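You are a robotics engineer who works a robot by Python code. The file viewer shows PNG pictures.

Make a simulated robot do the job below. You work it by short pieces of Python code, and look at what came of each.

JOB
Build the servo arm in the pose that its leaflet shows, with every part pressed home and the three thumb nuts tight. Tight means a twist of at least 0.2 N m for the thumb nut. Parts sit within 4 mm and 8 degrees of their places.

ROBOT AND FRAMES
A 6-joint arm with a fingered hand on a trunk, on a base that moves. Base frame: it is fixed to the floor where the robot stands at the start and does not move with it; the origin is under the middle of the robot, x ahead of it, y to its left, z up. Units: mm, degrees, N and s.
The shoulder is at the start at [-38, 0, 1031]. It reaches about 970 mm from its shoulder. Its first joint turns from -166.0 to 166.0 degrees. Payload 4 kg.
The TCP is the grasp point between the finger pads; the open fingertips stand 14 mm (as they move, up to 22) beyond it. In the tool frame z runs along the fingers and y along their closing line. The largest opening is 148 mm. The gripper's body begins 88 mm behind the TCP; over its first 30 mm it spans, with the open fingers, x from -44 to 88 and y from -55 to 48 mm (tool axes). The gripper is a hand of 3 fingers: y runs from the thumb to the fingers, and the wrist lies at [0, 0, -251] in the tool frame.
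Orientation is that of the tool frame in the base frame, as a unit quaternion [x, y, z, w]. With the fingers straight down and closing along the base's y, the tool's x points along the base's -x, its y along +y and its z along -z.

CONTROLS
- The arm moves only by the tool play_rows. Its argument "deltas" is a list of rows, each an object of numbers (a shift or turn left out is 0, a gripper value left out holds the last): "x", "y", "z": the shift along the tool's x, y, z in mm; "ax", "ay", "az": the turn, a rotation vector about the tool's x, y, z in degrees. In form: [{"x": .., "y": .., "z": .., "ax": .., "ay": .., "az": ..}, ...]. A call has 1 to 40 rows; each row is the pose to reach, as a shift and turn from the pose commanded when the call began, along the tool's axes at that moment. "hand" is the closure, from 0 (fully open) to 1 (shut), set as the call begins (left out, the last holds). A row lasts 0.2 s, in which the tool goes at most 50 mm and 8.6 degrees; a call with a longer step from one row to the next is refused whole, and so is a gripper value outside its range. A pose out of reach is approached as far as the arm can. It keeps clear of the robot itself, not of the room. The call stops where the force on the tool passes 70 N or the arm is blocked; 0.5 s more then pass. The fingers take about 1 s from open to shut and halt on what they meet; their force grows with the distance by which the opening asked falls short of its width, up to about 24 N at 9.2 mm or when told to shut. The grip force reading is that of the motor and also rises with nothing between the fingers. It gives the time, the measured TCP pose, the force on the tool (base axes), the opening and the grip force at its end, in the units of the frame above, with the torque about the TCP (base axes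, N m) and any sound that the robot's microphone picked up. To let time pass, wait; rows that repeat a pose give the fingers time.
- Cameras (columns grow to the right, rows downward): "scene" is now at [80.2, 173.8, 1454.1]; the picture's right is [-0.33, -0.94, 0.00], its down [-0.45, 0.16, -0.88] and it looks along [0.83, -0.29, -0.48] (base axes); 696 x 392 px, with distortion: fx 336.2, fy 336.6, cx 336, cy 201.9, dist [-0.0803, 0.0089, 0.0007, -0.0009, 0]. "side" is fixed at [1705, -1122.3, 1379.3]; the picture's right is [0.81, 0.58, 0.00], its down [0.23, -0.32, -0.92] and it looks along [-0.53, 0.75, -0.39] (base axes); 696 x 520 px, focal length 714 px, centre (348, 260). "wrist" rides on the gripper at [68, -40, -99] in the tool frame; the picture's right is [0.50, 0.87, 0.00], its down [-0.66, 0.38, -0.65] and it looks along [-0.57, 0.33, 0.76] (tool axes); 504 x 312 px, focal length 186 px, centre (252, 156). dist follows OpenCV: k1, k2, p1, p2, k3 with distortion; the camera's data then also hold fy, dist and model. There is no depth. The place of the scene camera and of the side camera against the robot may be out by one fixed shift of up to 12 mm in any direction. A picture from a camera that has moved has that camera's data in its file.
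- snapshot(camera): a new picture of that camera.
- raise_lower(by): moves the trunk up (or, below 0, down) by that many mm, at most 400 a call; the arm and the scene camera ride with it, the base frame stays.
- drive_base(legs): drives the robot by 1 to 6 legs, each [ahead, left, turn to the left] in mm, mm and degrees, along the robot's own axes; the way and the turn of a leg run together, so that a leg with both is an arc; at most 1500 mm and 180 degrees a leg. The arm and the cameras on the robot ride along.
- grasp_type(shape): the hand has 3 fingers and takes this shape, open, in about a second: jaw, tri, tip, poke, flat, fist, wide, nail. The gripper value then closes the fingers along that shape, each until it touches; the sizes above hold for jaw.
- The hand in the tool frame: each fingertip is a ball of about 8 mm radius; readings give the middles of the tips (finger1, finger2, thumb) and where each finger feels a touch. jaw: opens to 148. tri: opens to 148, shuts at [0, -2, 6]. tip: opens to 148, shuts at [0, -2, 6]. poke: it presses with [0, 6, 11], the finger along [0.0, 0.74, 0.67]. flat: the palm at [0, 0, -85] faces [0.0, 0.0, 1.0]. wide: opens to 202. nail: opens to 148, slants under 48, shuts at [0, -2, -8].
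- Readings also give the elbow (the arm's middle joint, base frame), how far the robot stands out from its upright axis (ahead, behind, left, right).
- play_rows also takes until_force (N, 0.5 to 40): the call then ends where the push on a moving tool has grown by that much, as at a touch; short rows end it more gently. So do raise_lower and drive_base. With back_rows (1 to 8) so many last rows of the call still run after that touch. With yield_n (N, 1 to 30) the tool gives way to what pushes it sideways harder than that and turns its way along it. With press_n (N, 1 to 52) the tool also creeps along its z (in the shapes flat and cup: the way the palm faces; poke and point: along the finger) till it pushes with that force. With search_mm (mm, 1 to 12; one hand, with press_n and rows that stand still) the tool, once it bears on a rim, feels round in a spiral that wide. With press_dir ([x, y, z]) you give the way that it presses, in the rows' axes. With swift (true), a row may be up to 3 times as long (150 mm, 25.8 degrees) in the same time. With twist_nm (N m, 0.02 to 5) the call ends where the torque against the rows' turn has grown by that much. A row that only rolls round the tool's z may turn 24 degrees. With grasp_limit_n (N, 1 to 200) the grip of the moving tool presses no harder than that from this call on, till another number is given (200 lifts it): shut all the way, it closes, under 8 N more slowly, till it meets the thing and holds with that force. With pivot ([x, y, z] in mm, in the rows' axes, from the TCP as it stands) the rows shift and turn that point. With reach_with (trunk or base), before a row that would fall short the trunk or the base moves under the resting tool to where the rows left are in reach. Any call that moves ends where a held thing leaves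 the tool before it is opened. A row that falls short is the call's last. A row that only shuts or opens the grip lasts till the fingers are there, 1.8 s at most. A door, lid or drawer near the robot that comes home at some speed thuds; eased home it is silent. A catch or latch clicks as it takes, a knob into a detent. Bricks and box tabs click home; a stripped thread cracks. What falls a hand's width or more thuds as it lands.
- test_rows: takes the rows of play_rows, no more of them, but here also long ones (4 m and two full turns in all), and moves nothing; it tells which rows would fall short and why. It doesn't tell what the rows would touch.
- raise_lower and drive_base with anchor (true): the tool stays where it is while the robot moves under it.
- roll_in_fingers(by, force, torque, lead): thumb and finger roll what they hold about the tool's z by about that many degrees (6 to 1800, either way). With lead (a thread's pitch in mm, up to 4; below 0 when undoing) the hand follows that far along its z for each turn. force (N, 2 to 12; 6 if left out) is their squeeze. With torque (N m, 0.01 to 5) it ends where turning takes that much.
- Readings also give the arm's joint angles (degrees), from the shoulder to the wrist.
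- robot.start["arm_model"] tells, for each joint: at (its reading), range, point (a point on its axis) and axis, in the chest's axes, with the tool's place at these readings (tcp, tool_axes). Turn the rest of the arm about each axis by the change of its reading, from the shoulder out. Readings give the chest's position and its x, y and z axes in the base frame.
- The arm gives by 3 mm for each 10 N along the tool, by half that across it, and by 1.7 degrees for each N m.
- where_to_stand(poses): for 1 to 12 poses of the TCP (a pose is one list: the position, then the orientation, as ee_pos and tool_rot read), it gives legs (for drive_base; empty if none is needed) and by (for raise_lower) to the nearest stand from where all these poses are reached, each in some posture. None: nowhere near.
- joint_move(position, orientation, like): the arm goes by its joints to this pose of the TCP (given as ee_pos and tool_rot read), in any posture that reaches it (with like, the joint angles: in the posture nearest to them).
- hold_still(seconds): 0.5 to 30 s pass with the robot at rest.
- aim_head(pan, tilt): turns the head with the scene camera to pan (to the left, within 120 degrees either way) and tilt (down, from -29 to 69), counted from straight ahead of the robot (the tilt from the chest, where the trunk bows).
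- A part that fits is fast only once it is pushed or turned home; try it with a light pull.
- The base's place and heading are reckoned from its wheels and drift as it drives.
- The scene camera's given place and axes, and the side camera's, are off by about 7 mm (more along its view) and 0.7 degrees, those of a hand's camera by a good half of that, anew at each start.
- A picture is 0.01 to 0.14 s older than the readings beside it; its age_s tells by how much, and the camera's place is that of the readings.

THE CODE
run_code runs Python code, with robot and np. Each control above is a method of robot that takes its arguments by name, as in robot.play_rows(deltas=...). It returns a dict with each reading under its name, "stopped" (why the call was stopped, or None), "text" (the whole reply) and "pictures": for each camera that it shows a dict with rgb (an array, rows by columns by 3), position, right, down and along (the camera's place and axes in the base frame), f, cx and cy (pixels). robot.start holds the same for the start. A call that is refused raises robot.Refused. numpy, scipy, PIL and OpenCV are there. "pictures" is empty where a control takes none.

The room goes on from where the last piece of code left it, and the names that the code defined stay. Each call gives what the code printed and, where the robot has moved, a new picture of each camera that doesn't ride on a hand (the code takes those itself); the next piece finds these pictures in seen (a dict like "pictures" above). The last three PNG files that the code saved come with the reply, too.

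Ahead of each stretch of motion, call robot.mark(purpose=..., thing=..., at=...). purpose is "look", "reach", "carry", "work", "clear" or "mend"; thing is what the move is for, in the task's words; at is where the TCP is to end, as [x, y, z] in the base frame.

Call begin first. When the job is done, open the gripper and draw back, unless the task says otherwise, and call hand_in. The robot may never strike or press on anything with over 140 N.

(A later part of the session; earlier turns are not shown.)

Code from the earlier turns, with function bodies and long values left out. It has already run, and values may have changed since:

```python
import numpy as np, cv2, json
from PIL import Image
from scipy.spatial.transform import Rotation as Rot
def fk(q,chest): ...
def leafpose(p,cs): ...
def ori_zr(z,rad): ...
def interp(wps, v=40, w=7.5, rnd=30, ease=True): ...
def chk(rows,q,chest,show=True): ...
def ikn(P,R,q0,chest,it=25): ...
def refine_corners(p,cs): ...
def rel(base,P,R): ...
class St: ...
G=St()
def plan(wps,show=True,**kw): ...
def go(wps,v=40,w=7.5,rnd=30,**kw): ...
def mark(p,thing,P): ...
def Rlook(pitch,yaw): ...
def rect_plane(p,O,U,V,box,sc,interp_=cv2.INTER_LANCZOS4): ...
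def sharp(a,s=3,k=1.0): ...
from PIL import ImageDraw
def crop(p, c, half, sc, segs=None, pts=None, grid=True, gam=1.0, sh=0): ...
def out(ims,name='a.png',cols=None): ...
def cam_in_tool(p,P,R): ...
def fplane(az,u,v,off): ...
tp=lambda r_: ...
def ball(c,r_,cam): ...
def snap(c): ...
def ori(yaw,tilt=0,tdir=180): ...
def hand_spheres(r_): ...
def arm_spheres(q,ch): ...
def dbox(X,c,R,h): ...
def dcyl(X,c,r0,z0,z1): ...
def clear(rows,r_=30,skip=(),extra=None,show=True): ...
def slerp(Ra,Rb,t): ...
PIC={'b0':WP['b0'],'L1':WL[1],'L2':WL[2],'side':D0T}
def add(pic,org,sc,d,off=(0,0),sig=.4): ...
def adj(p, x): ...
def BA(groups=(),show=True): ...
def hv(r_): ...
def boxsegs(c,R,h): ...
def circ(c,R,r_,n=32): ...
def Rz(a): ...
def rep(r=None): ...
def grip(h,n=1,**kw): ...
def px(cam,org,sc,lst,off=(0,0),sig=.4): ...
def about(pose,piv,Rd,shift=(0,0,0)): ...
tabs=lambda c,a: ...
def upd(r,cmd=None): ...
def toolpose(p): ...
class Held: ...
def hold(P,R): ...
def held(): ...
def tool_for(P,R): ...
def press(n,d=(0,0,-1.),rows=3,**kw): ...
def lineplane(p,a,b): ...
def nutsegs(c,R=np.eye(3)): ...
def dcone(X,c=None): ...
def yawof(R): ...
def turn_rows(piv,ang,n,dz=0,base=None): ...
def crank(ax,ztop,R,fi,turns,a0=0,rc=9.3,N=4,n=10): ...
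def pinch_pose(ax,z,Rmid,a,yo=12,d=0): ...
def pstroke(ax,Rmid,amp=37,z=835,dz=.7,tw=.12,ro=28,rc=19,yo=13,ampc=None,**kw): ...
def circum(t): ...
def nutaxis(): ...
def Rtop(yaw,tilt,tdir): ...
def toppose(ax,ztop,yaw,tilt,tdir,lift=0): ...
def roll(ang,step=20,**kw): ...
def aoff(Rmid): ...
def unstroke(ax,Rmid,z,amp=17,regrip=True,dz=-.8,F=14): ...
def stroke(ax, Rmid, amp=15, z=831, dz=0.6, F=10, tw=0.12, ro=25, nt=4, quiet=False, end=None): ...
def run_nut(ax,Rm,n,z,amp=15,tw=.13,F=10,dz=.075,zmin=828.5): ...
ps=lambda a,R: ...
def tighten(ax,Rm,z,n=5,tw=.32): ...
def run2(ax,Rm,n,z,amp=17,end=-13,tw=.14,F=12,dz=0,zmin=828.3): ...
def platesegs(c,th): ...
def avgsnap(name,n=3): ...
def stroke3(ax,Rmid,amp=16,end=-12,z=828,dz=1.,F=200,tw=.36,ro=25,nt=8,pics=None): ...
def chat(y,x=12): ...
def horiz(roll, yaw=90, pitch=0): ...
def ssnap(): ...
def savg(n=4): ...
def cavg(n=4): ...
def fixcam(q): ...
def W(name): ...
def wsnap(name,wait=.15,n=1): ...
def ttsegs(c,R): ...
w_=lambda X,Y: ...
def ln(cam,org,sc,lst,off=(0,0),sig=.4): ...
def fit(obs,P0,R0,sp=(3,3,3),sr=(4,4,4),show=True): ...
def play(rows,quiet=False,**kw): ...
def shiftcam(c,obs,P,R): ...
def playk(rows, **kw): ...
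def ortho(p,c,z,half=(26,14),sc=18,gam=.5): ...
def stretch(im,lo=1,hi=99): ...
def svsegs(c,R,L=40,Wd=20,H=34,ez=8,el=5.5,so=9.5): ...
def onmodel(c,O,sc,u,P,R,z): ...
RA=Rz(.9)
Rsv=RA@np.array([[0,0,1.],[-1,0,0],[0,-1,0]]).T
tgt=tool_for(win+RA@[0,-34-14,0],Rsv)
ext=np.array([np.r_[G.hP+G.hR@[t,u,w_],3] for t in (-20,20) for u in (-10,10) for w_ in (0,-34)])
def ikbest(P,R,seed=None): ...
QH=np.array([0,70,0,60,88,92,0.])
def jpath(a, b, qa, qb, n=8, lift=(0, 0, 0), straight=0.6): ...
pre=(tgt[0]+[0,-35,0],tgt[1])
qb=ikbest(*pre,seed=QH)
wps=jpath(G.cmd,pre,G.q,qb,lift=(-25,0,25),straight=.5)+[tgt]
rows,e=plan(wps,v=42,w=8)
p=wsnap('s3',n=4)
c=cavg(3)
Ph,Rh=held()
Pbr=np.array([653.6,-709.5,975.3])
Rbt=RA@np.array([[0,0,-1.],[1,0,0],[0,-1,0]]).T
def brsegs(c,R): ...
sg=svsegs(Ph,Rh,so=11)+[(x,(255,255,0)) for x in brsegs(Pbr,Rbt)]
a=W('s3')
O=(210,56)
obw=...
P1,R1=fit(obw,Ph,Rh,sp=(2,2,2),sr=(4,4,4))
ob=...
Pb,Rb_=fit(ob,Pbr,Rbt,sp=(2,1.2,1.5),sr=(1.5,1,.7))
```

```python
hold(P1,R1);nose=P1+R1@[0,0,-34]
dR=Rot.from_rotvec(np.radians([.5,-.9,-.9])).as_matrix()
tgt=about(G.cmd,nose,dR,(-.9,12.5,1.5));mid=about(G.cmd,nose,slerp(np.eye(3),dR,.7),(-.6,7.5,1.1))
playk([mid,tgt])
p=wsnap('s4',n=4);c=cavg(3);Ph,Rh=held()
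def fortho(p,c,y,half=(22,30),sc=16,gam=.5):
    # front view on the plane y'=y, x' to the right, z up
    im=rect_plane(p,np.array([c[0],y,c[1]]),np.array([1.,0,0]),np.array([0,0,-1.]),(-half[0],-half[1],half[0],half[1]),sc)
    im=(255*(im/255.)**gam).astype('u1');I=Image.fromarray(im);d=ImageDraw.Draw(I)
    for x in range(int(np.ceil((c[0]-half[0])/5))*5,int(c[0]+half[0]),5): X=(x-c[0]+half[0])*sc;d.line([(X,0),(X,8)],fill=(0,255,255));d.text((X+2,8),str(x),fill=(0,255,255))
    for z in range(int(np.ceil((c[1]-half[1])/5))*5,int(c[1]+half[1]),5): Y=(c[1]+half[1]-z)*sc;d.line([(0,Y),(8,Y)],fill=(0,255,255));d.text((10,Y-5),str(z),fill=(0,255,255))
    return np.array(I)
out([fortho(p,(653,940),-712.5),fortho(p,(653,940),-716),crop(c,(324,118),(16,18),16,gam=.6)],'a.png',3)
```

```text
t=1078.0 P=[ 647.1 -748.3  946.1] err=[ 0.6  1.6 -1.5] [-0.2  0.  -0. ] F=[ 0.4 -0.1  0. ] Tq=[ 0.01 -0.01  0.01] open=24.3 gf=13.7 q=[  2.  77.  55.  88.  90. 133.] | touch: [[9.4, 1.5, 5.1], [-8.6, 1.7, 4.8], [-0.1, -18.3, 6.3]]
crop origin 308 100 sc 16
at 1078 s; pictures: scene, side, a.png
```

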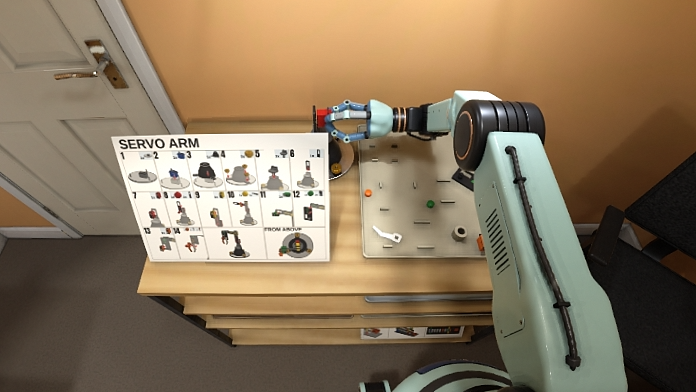

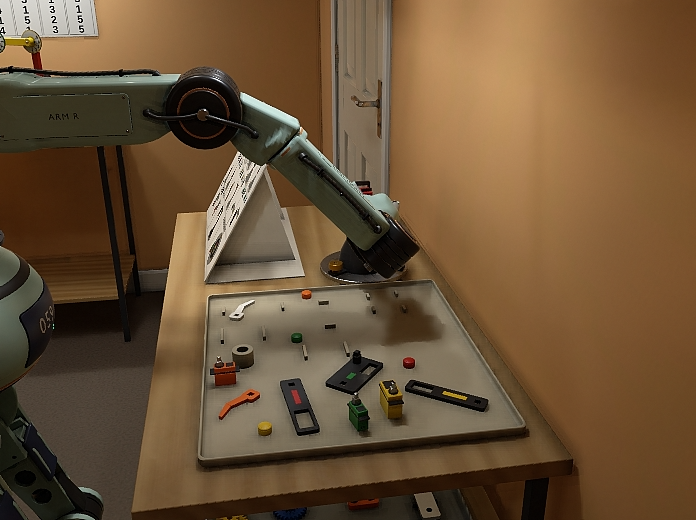

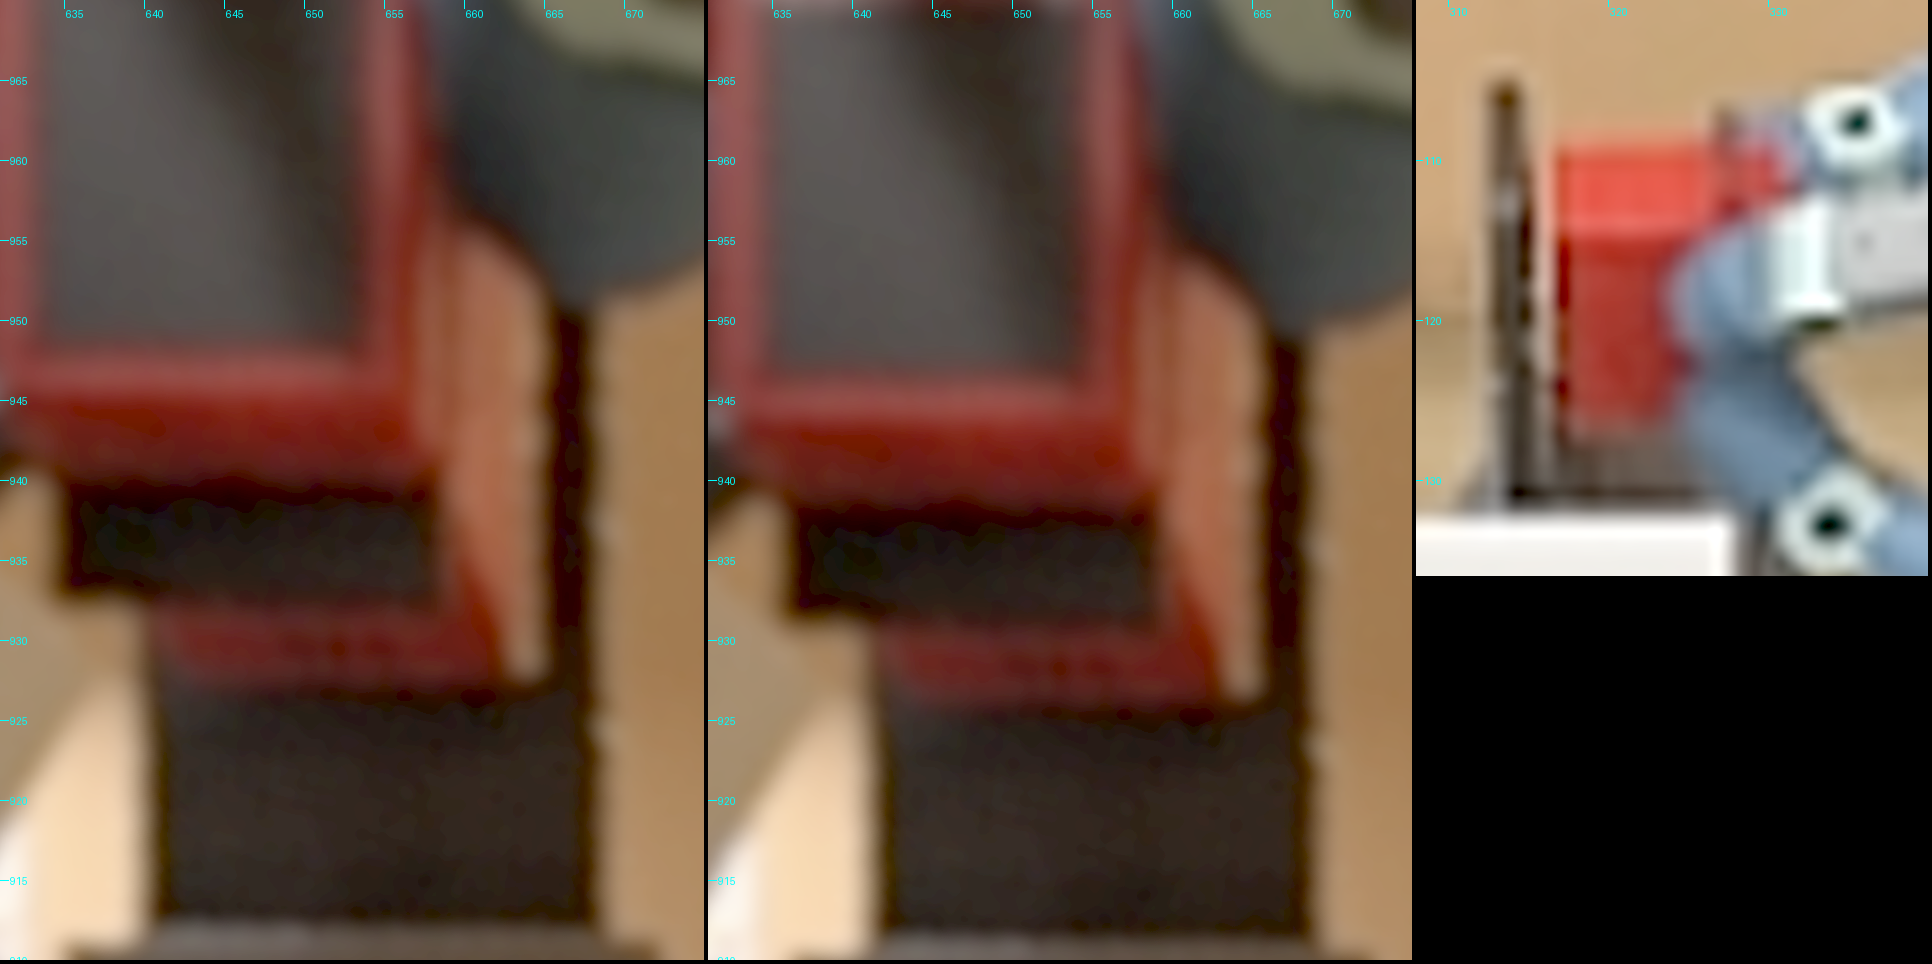

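```python
P0,R0=G.cmd;P1=P0+[.8,0,1.7];AXI=RA[:,1]
playk([(P1+AXI*.5,R0)],quiet=True)
r=play([(P1+AXI*(.5+2*k),R0) for k in range(1,14)],until_force=2.5)
p=wsnap('s5',n=4);c=cavg(3);Ph,Rh=held();print(Ph+Rh@[0,0,-34])
out([fortho(p,(653,940),-712.5),crop(c,(324,118),(16,18),16,gam=.6)],'a.png',3)
```

```text
t=1079.9 P=[ 648.7 -745.1  948.1] err=[0. 0. 0.] [0. 0. 0.] F=[-0.3 -1.4 -0.7] Tq=[-0.03  0.    0.  ] open=25.0 gf=12.7 q=[  2.  77.  55.  89.  89. 133.] | touch: [[8.5, 2.3, 5.2], [-8.7, 2.4, 4.6], [-0.2, -18.5, 5.7]] | stopped in row 5: the force on the tool changed by as much as was asked; the commanded pose now lies on the row's line, as far along as the tool got
[ 654.94 -711.13  949.31]
crop origin 308 100 sc 16
at 1080 s; pictures: scene, side, a.png
```

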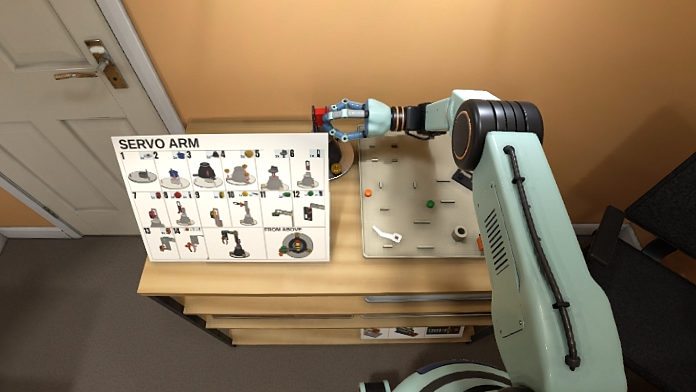

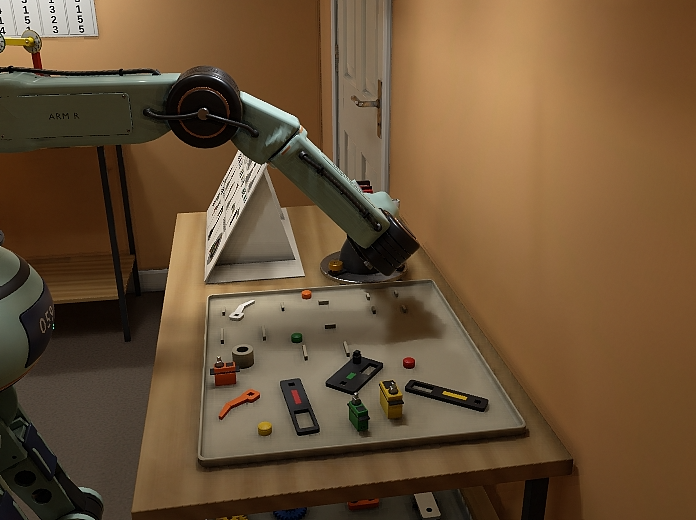

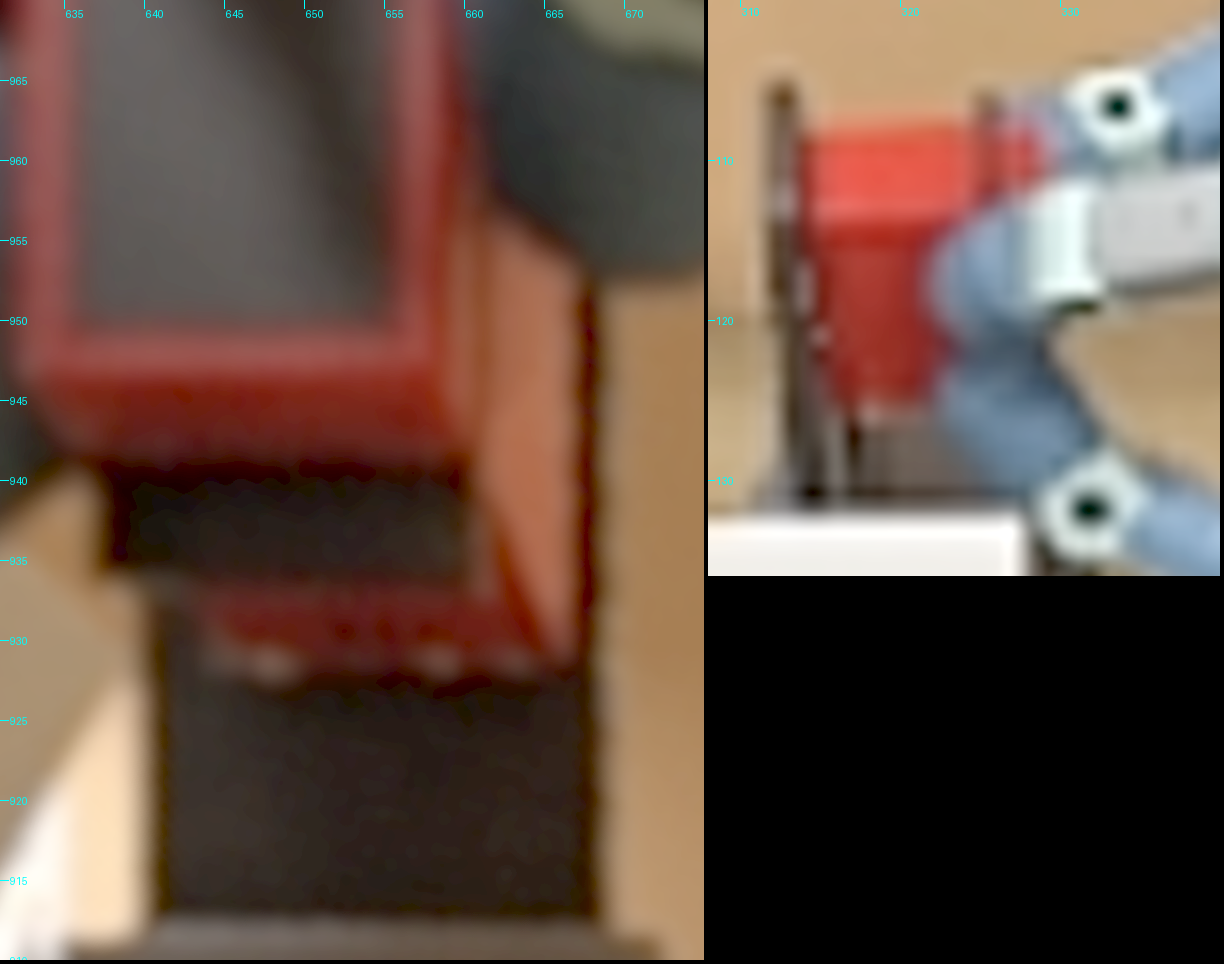

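```python
P0,R0=G.cmd;P1=P0+[-2.1,0,-.6]
playk([(P0-AXI*2,R0),(P1-AXI*2.5,R0)],quiet=True)
r=play([(P1+AXI*(-2.5+2*k),R0) for k in range(1,14)],until_force=2.5)
p=wsnap('s6',n=4);c=cavg(3);Ph,Rh=held();print(Ph+Rh@[0,0,-34])
out([fortho(p,(653,940),-712.5),crop(c,(324,118),(16,18),16,gam=.6)],'a.png',3)
```

```text
t=1081.8 P=[ 646.2 -743.3  948.9] err=[0. 0. 0.] [0. 0. 0.] F=[-0.2 -0.2 -0.3] Tq=[-0.01  0.   -0.01] open=25.0 gf=13.3 q=[  2.  77.  56.  89.  89. 132.] | touch: [[9.0, 2.5, 4.8], [-10.0, 2.6, 5.0], [0.5, -17.8, 6.1]] | stopped in row 3: the force on the tool changed by as much as was asked; the commanded pose now lies on the row's line, as far along as the tool got
[ 652.48 -709.36  950.19]
crop origin 308 100 sc 16
at 1082 s; pictures: scene, side, a.png
```

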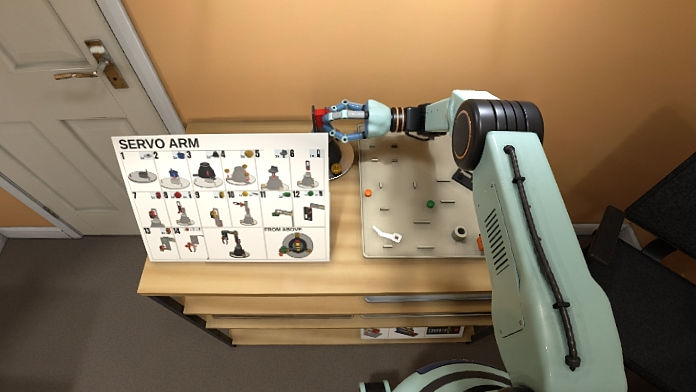

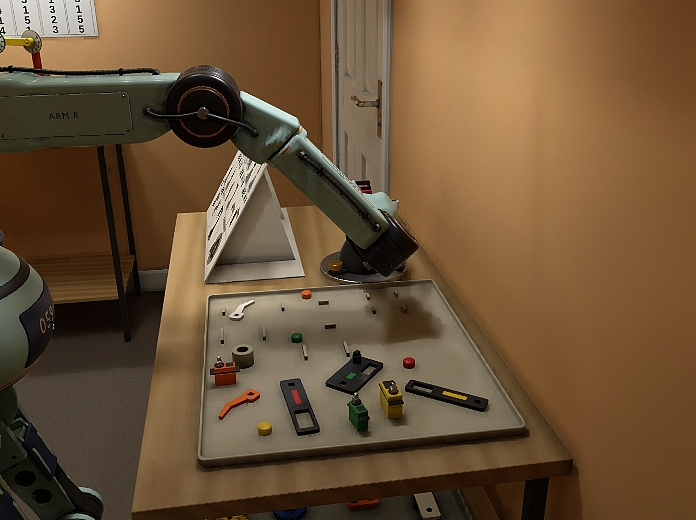

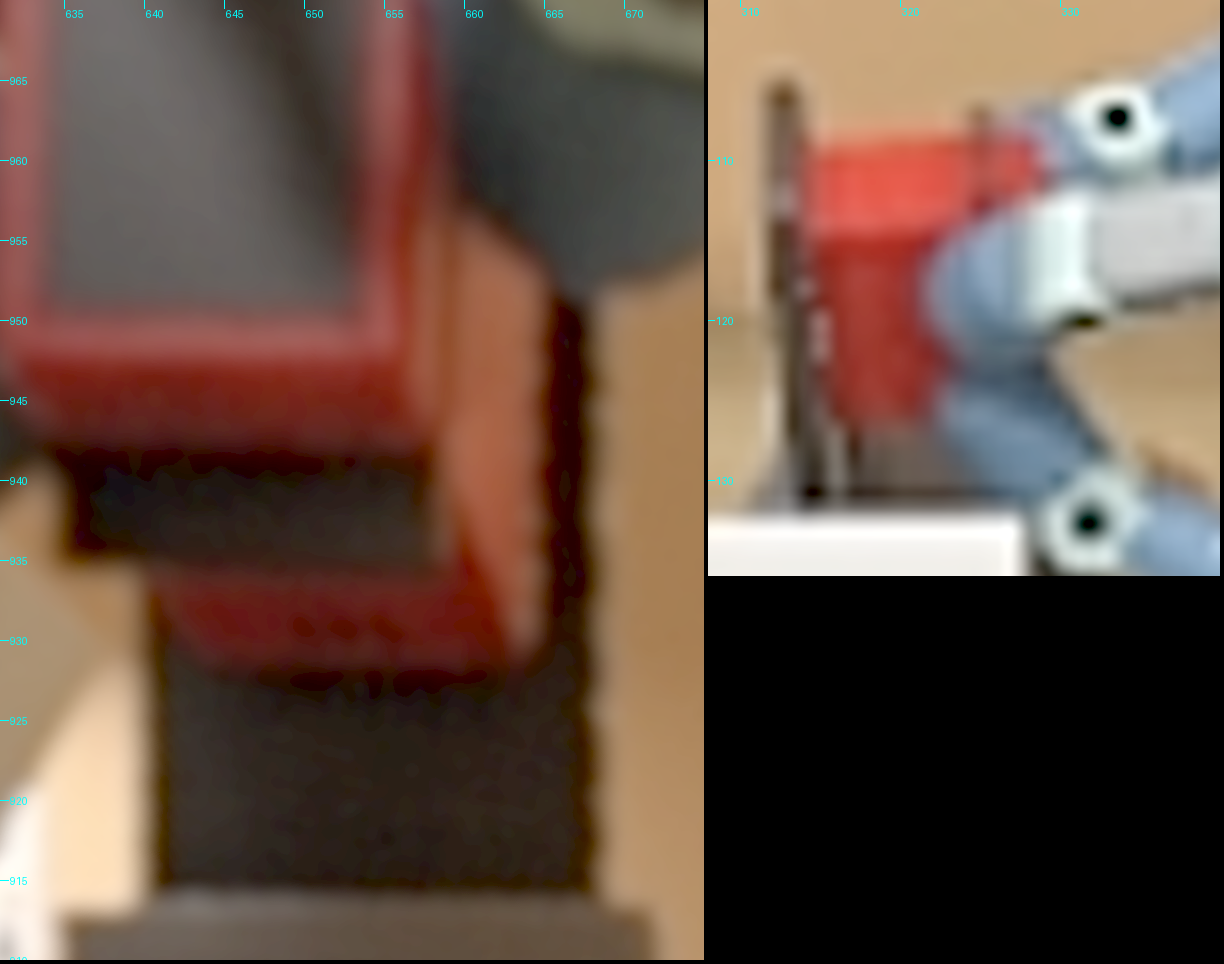

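```python
P0,R0=G.cmd;P1=P0+[-.1,0,1.0]
playk([(P0-AXI*1.5,R0),(P1-AXI*2,R0)],quiet=True)
r=play([(P1+AXI*(-2+2*k),R0) for k in range(1,13)],until_force=3)
p=wsnap('s7',n=4);c=cavg(3);Ph,Rh=held();print(Ph+Rh@[0,0,-34])
out([fortho(p,(653,940),-711),crop(c,(324,118),(16,18),16,gam=.6)],'a.png',3)
```

```text
t=1085.6 P=[ 645.7 -725.3  948.9] err=[0. 0. 0.] [0. 0. 0.] F=[-0.1 -1.8  0. ] Tq=[ 0.01 -0.02 -0.06] open=24.9 gf=13.6 q=[  0.  77.  56.  90.  88. 132.] | touch: [[9.2, 1.9, 5.4], [-10.1, 2.7, 4.4], [-0.4, -18.8, 6.0]] | stopped in row 12: the force on the tool changed by as much as was asked; the commanded pose now lies on the row's line, as far along as the tool got
[ 652.02 -691.34  950.11]
crop origin 308 100 sc 16
at 1086 s; pictures: scene, side, a.png
```

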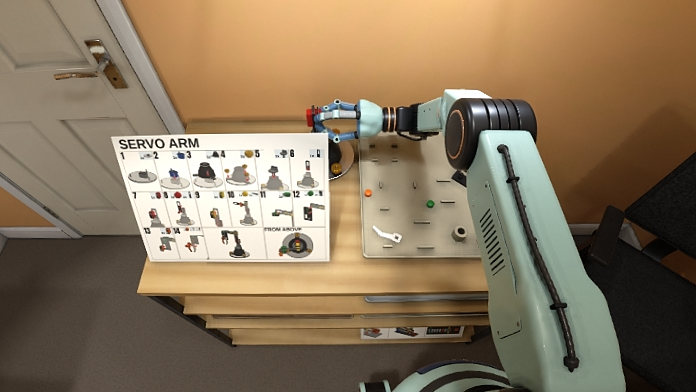

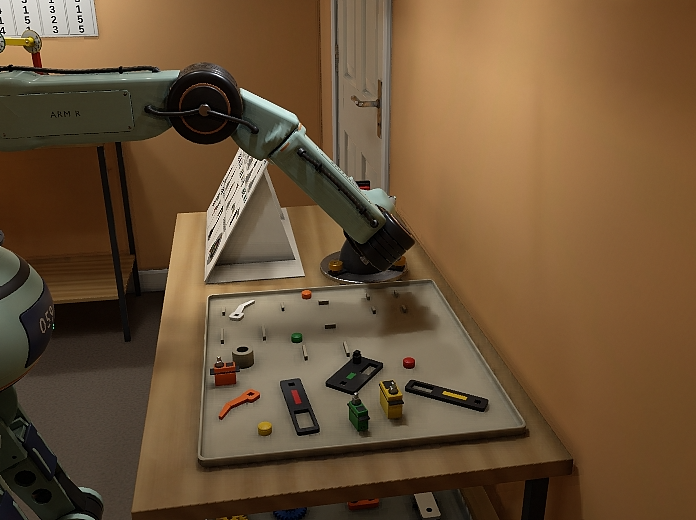

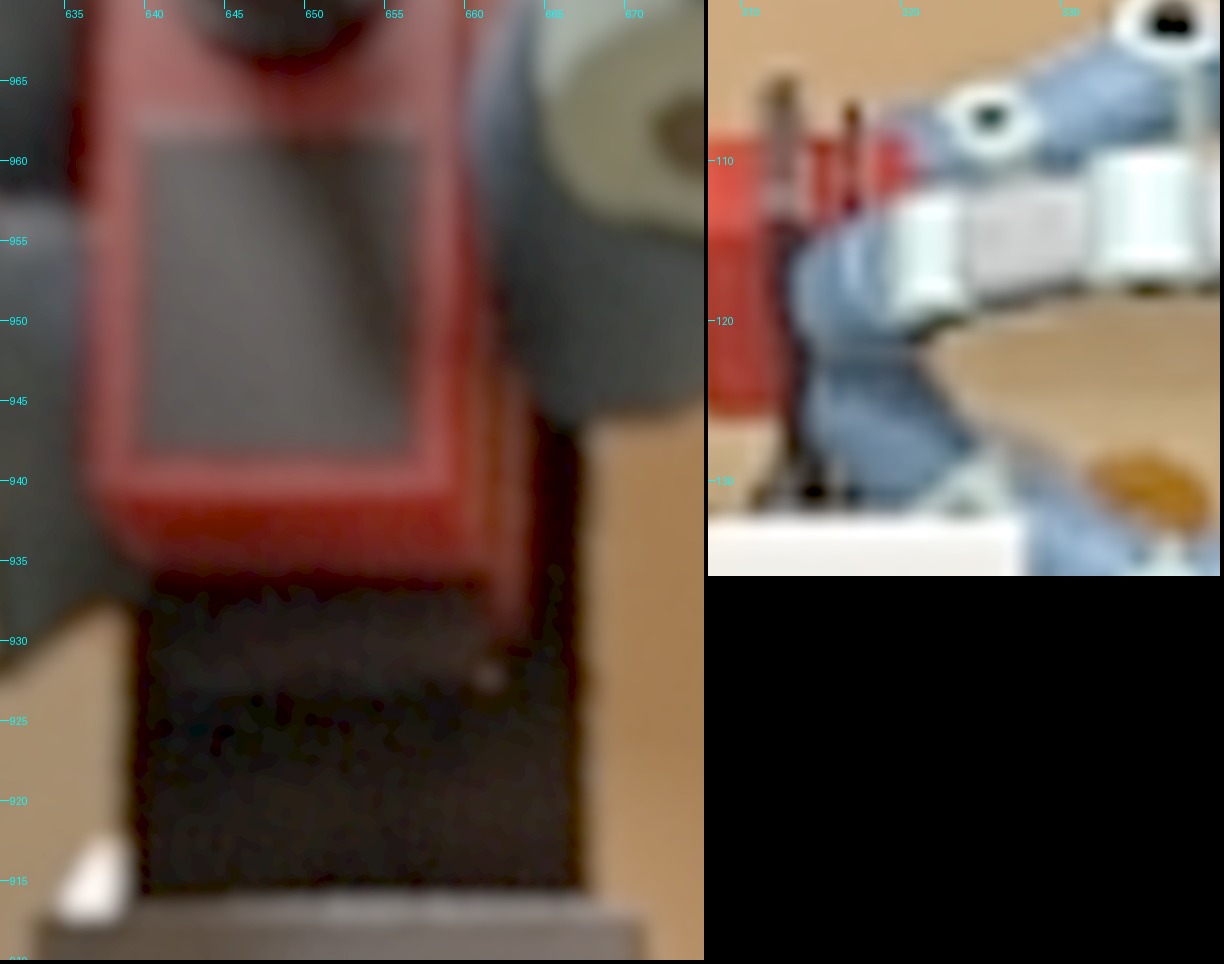

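```python
mark('work','red servo',[649,-732,949.5])
P0,R0=G.cmd
P1=P0-AXI*15+[3.2,0,1]
playk([(P0-AXI*.5,R0),(P0-AXI*1.5,R0),(P0-AXI*7+[1,0,.3],R0),(P1,R0)],hand=hv(29),grasp_limit_n=200)
c0=cavg(2)
playk([(P1,R0),(P1+AXI*.5,R0)],hand=hv(19),quiet=True);print(G.r['fingertips'],G.F)
r=play([(P1+AXI*(.5+1.5*k),R0) for k in range(1,10)],until_force=2.5);print(r['fingertips'])
for n in (3,5):
    if 'heard' in r['text']:break
    r=press(n,AXI,rows=4)
p=wsnap('s8',n=4);c=cavg(3)
out([fortho(p,(653,940),-711),crop(c0,(322,118),(16,18),16,gam=.6),crop(c,(322,118),(16,18),16,gam=.6)],'a.png',3)
```

```text
t=1087.4 P=[ 650.2 -738.2  949.7] err=[ 1.1  2.  -0.2] [-0.   0.   0.1] F=[ 0.4 -0.   1.1] Tq=[ 0.01 -0.04  0.02] open=43.0 gf=0.1 q=[  2.  77.  55.  89.  89. 133.]
[[14.7, 9.2, 5.2], [-14.8, 8.2, 5.4], [-0.5, -17.9, 5.9]] [ 0.42 -0.71  0.1 ]
t=1090.2 P=[ 649.  -736.5  949.8] err=[0. 0. 0.] [0. 0. 0.] F=[-0.4 -2.   0.2] Tq=[ 0.03 -0.    0.02] open=22.0 gf=0.1 q=[  2.  77.  55.  89.  89. 133.] | touch: [-, [-15.5, 6.0, 14.9], -] | stopped in row 3: the force on the tool changed by as much as was asked; the commanded pose now lies on the row's line, as far along as the tool got
[[16.1, 9.1, 6.7], [-16.6, 9.0, 5.5], [-0.5, -19.8, 5.9]]
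t=1091.5 P=[ 649.  -736.   949.8] err=[0. 0. 0.] [0. 0. 0.] F=[-0.2 -2.  -0.3] Tq=[-0.01  0.01 -0.01] open=21.8 gf=0.0 q=[  1.  77.  55.  89.  89. 133.] | mean force: [1.88, -1.55, -0.2] | touch: [[15.3, 7.4, 14.5], [-16.9, 6.8, 14.4], -] | heard: snap
crop origin 306 100 sc 16
crop origin 306 100 sc 16
at 1091 s; pictures: scene, side, a.png
```

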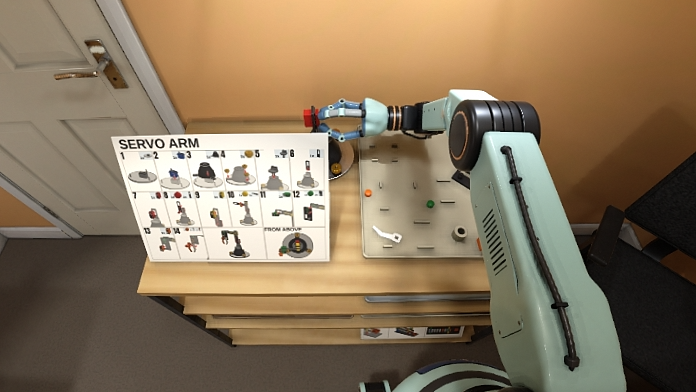

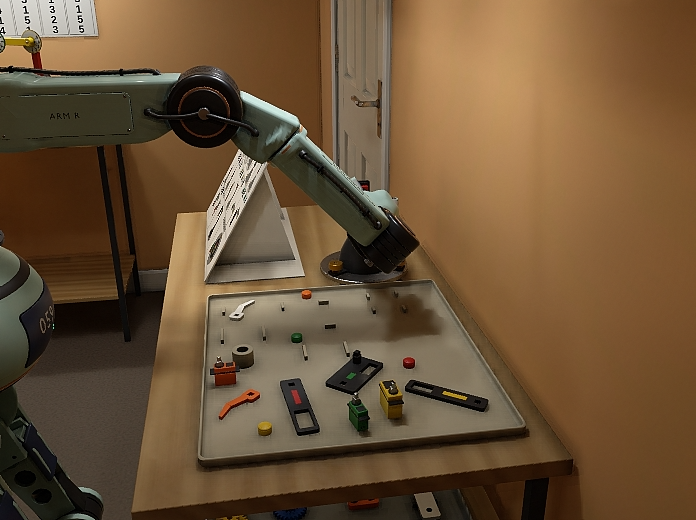

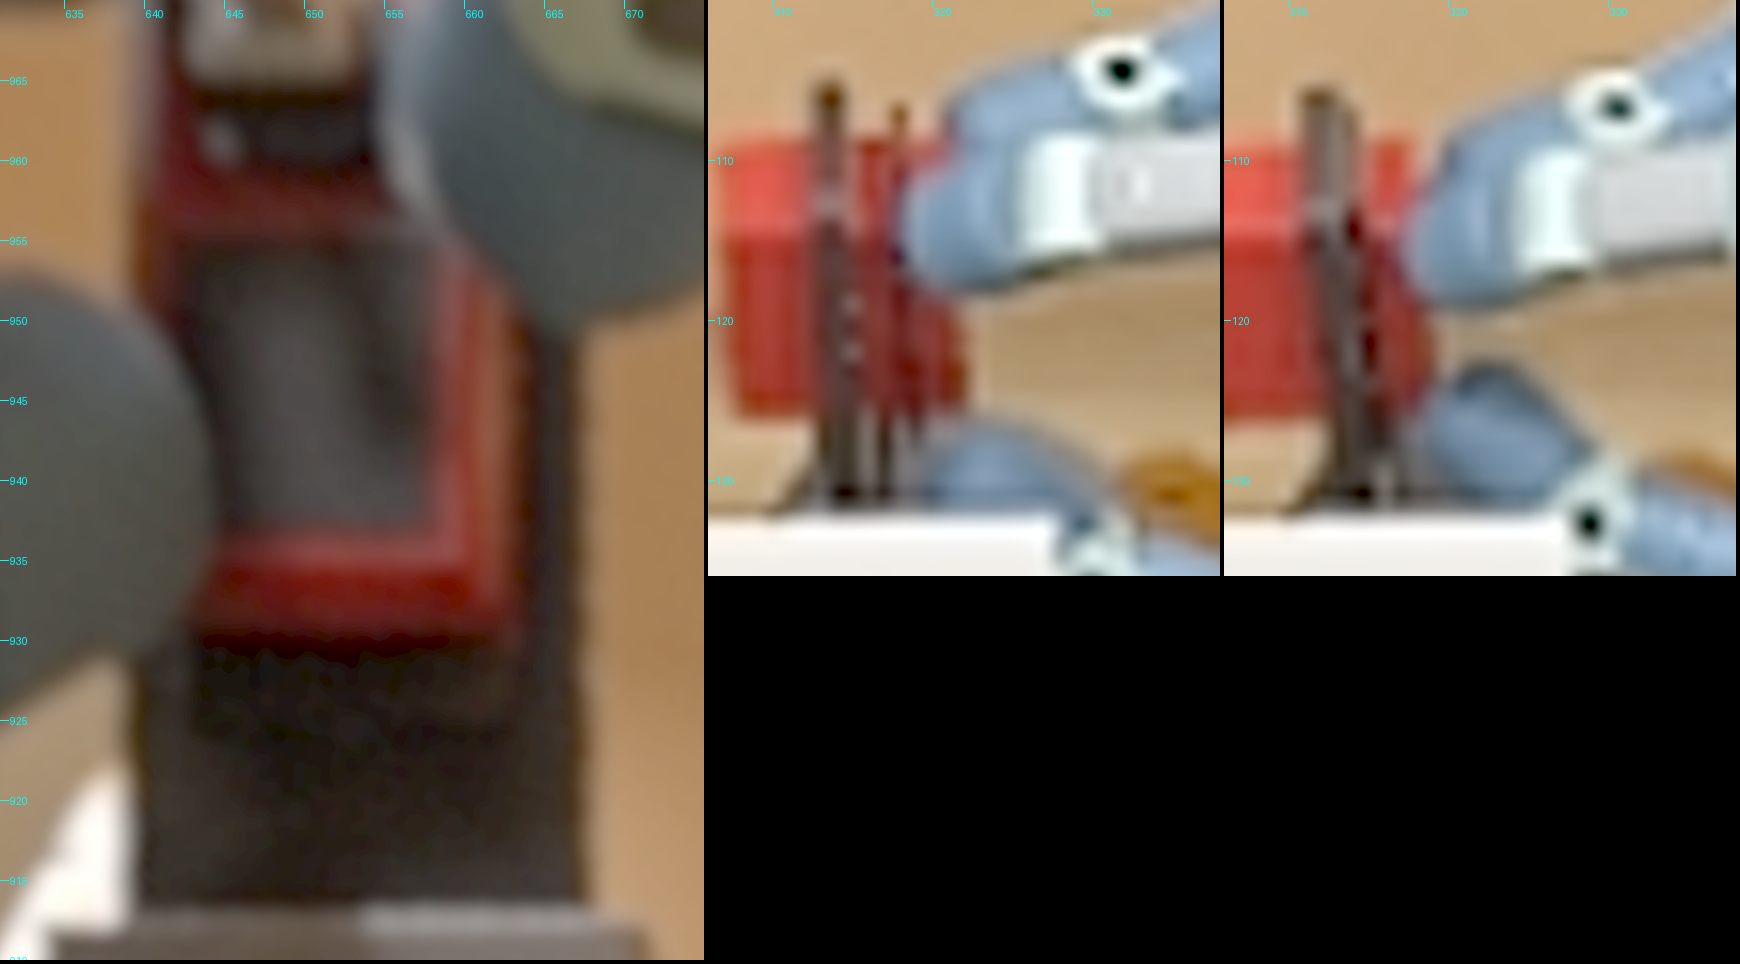

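```python
print(PIC['L1']['rgb'].shape,PIC['L2']['rgb'].shape)
a=cv2.resize(PIC['L1']['rgb'],None,fx=3,fy=3,interpolation=cv2.INTER_CUBIC);Image.fromarray(a).save('a.png')
a=cv2.resize(PIC['L2']['rgb'],None,fx=3,fy=3,interpolation=cv2.INTER_CUBIC);Image.fromarray(a).save('b.png')
c=cavg(4);a=cv2.resize(c['rgb'],None,fx=2.5,fy=2.5,interpolation=cv2.INTER_CUBIC);Image.fromarray(a).save('c.png')
```

```text
(312, 504, 3) (312, 504, 3)
at 1091 s; pictures: a.png, b.png, c.png
```

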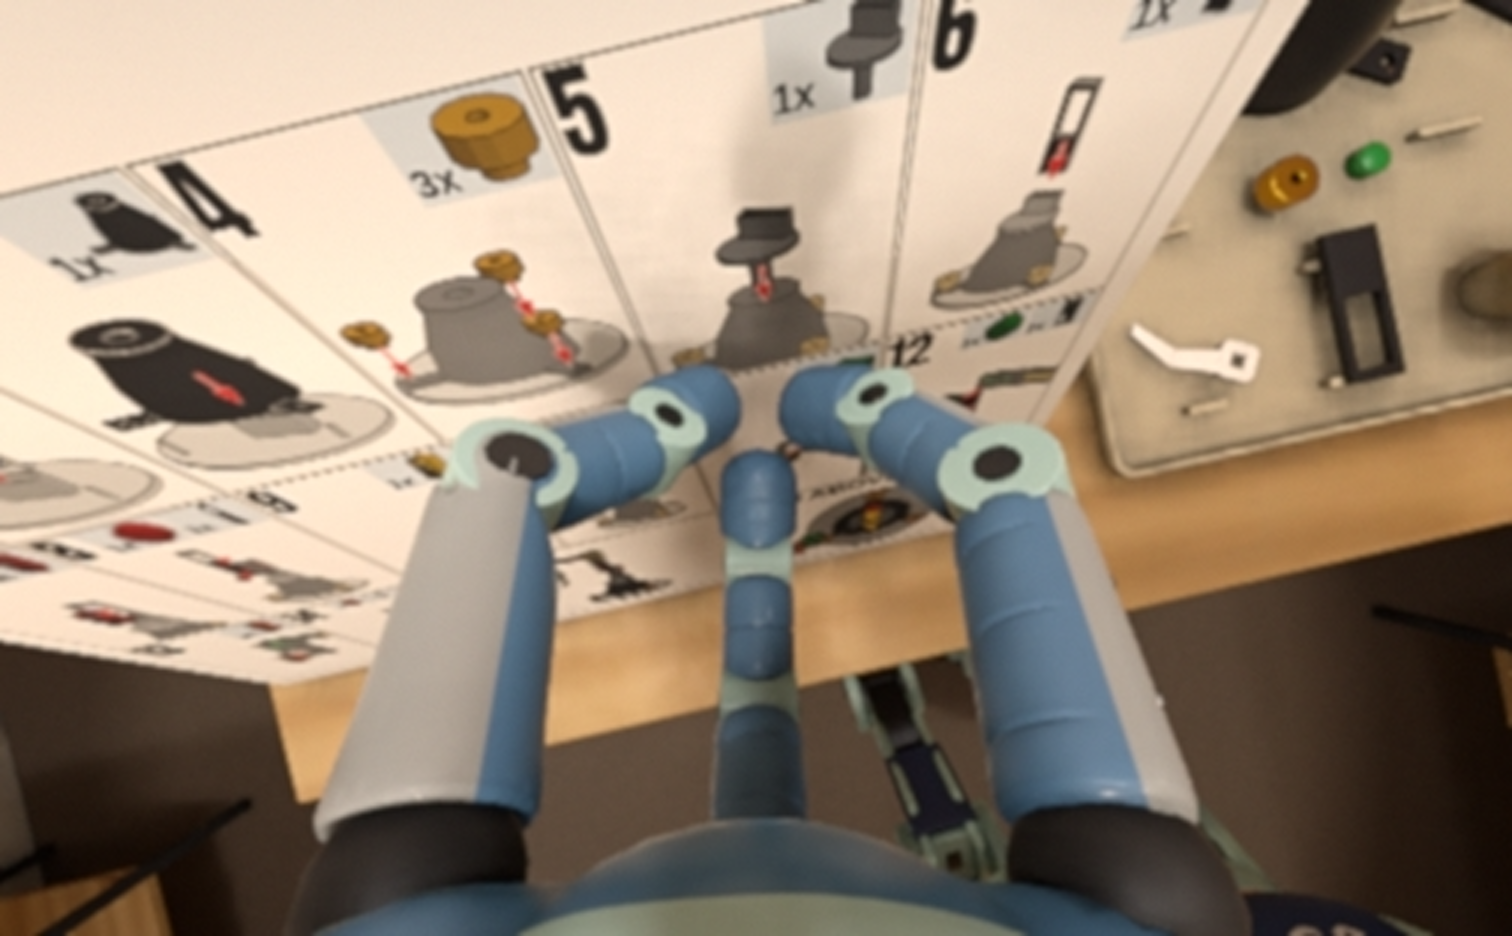

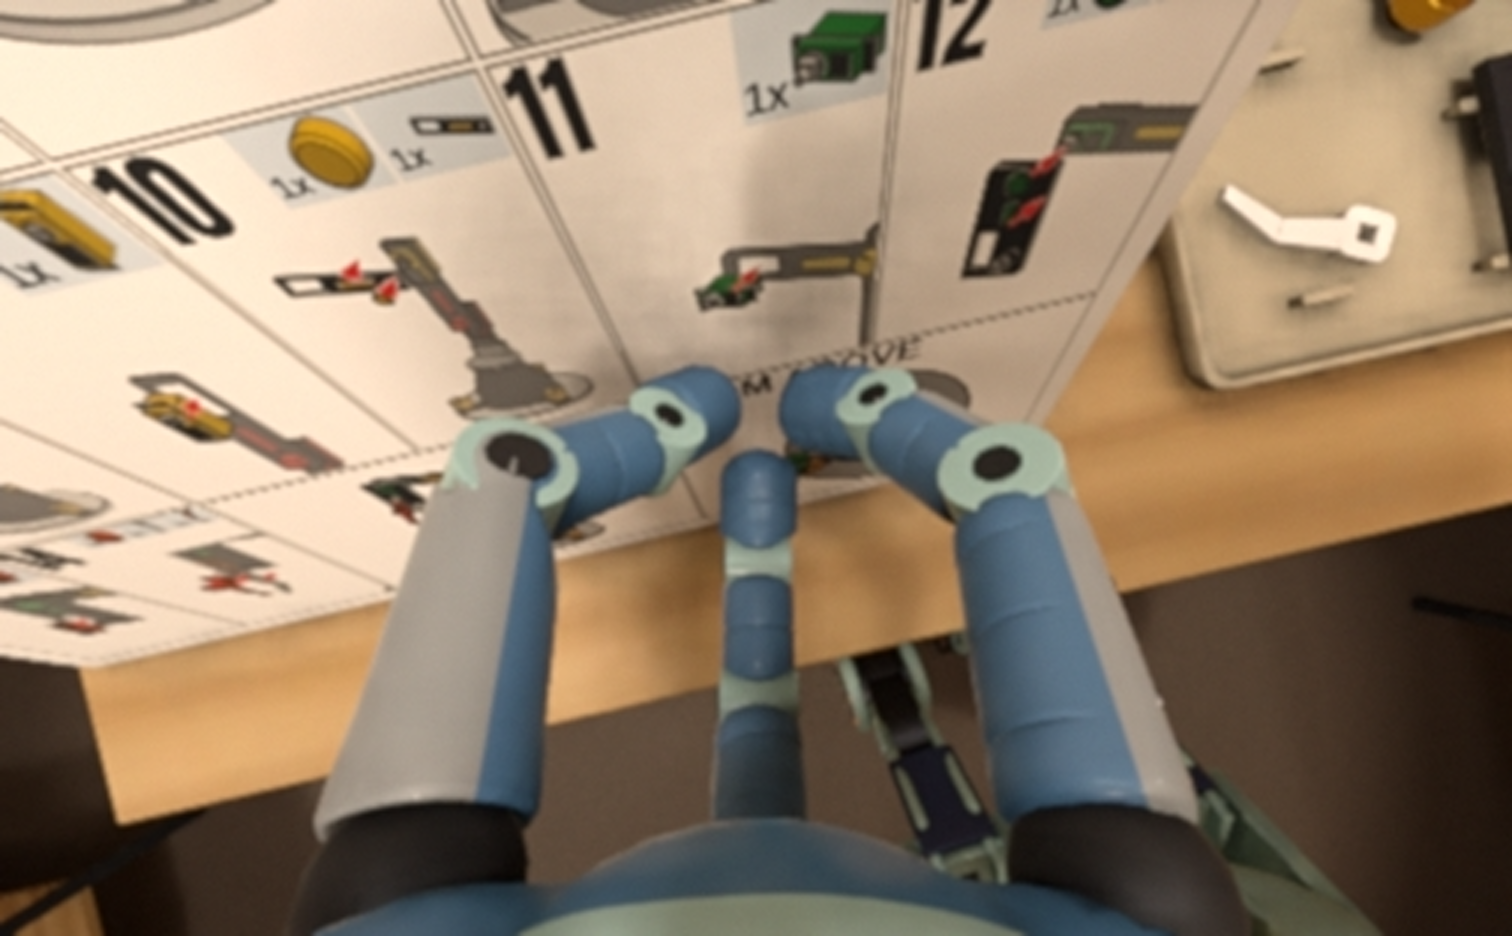

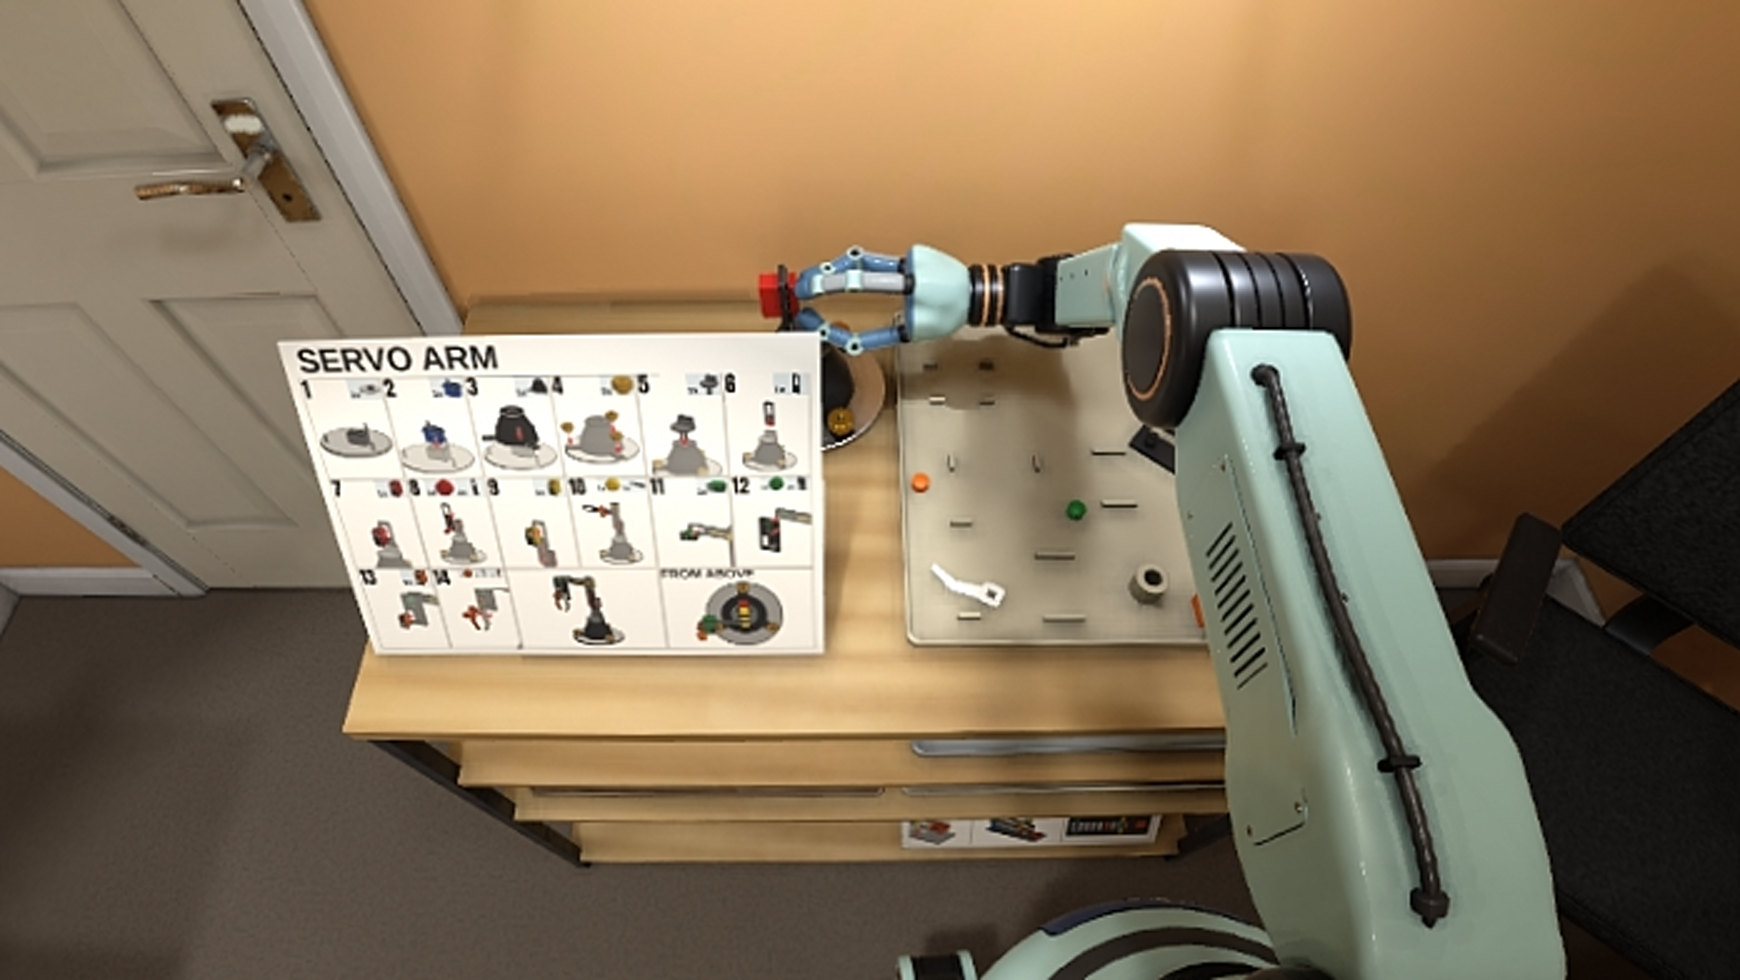

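```python
P=G.cmd[0]-AXI*26+np.array([0,0,10.]);mark('clear','red servo',P)
go([(G.cmd[0]-AXI*20,G.cmd[1]),(P,G.cmd[1])],v=14,rnd=5,hand=hv(26))
p=wsnap('u0',.3,3)
sh=np.array([653.5,-730,959.5])
out([crop(p,sh,(60,45),10,gam=.6)],'a.png')
out([cv2.resize(p['rgb'],None,fx=3,fy=3,interpolation=cv2.INTER_CUBIC)],'b.png')
c=cavg(6);out([crop(c,(320,120),(40,30),14,gam=.7)],'c.png')
```

```text
t=1092.6 P=[ 650.3 -763.8  960. ] err=[ 0.9 -2.7  0.2] [-0.1  0.  -0.1] F=[-0.3  0.4  0.6] Tq=[-0.02  0.02  0.  ] open=36.2 gf=0.1 q=[  4.  76.  55.  88.  90. 134.]
crop origin 191 79 sc 10
crop origin 280 90 sc 14
at 1093 s; pictures: scene, side, a.png, b.png, c.png
```

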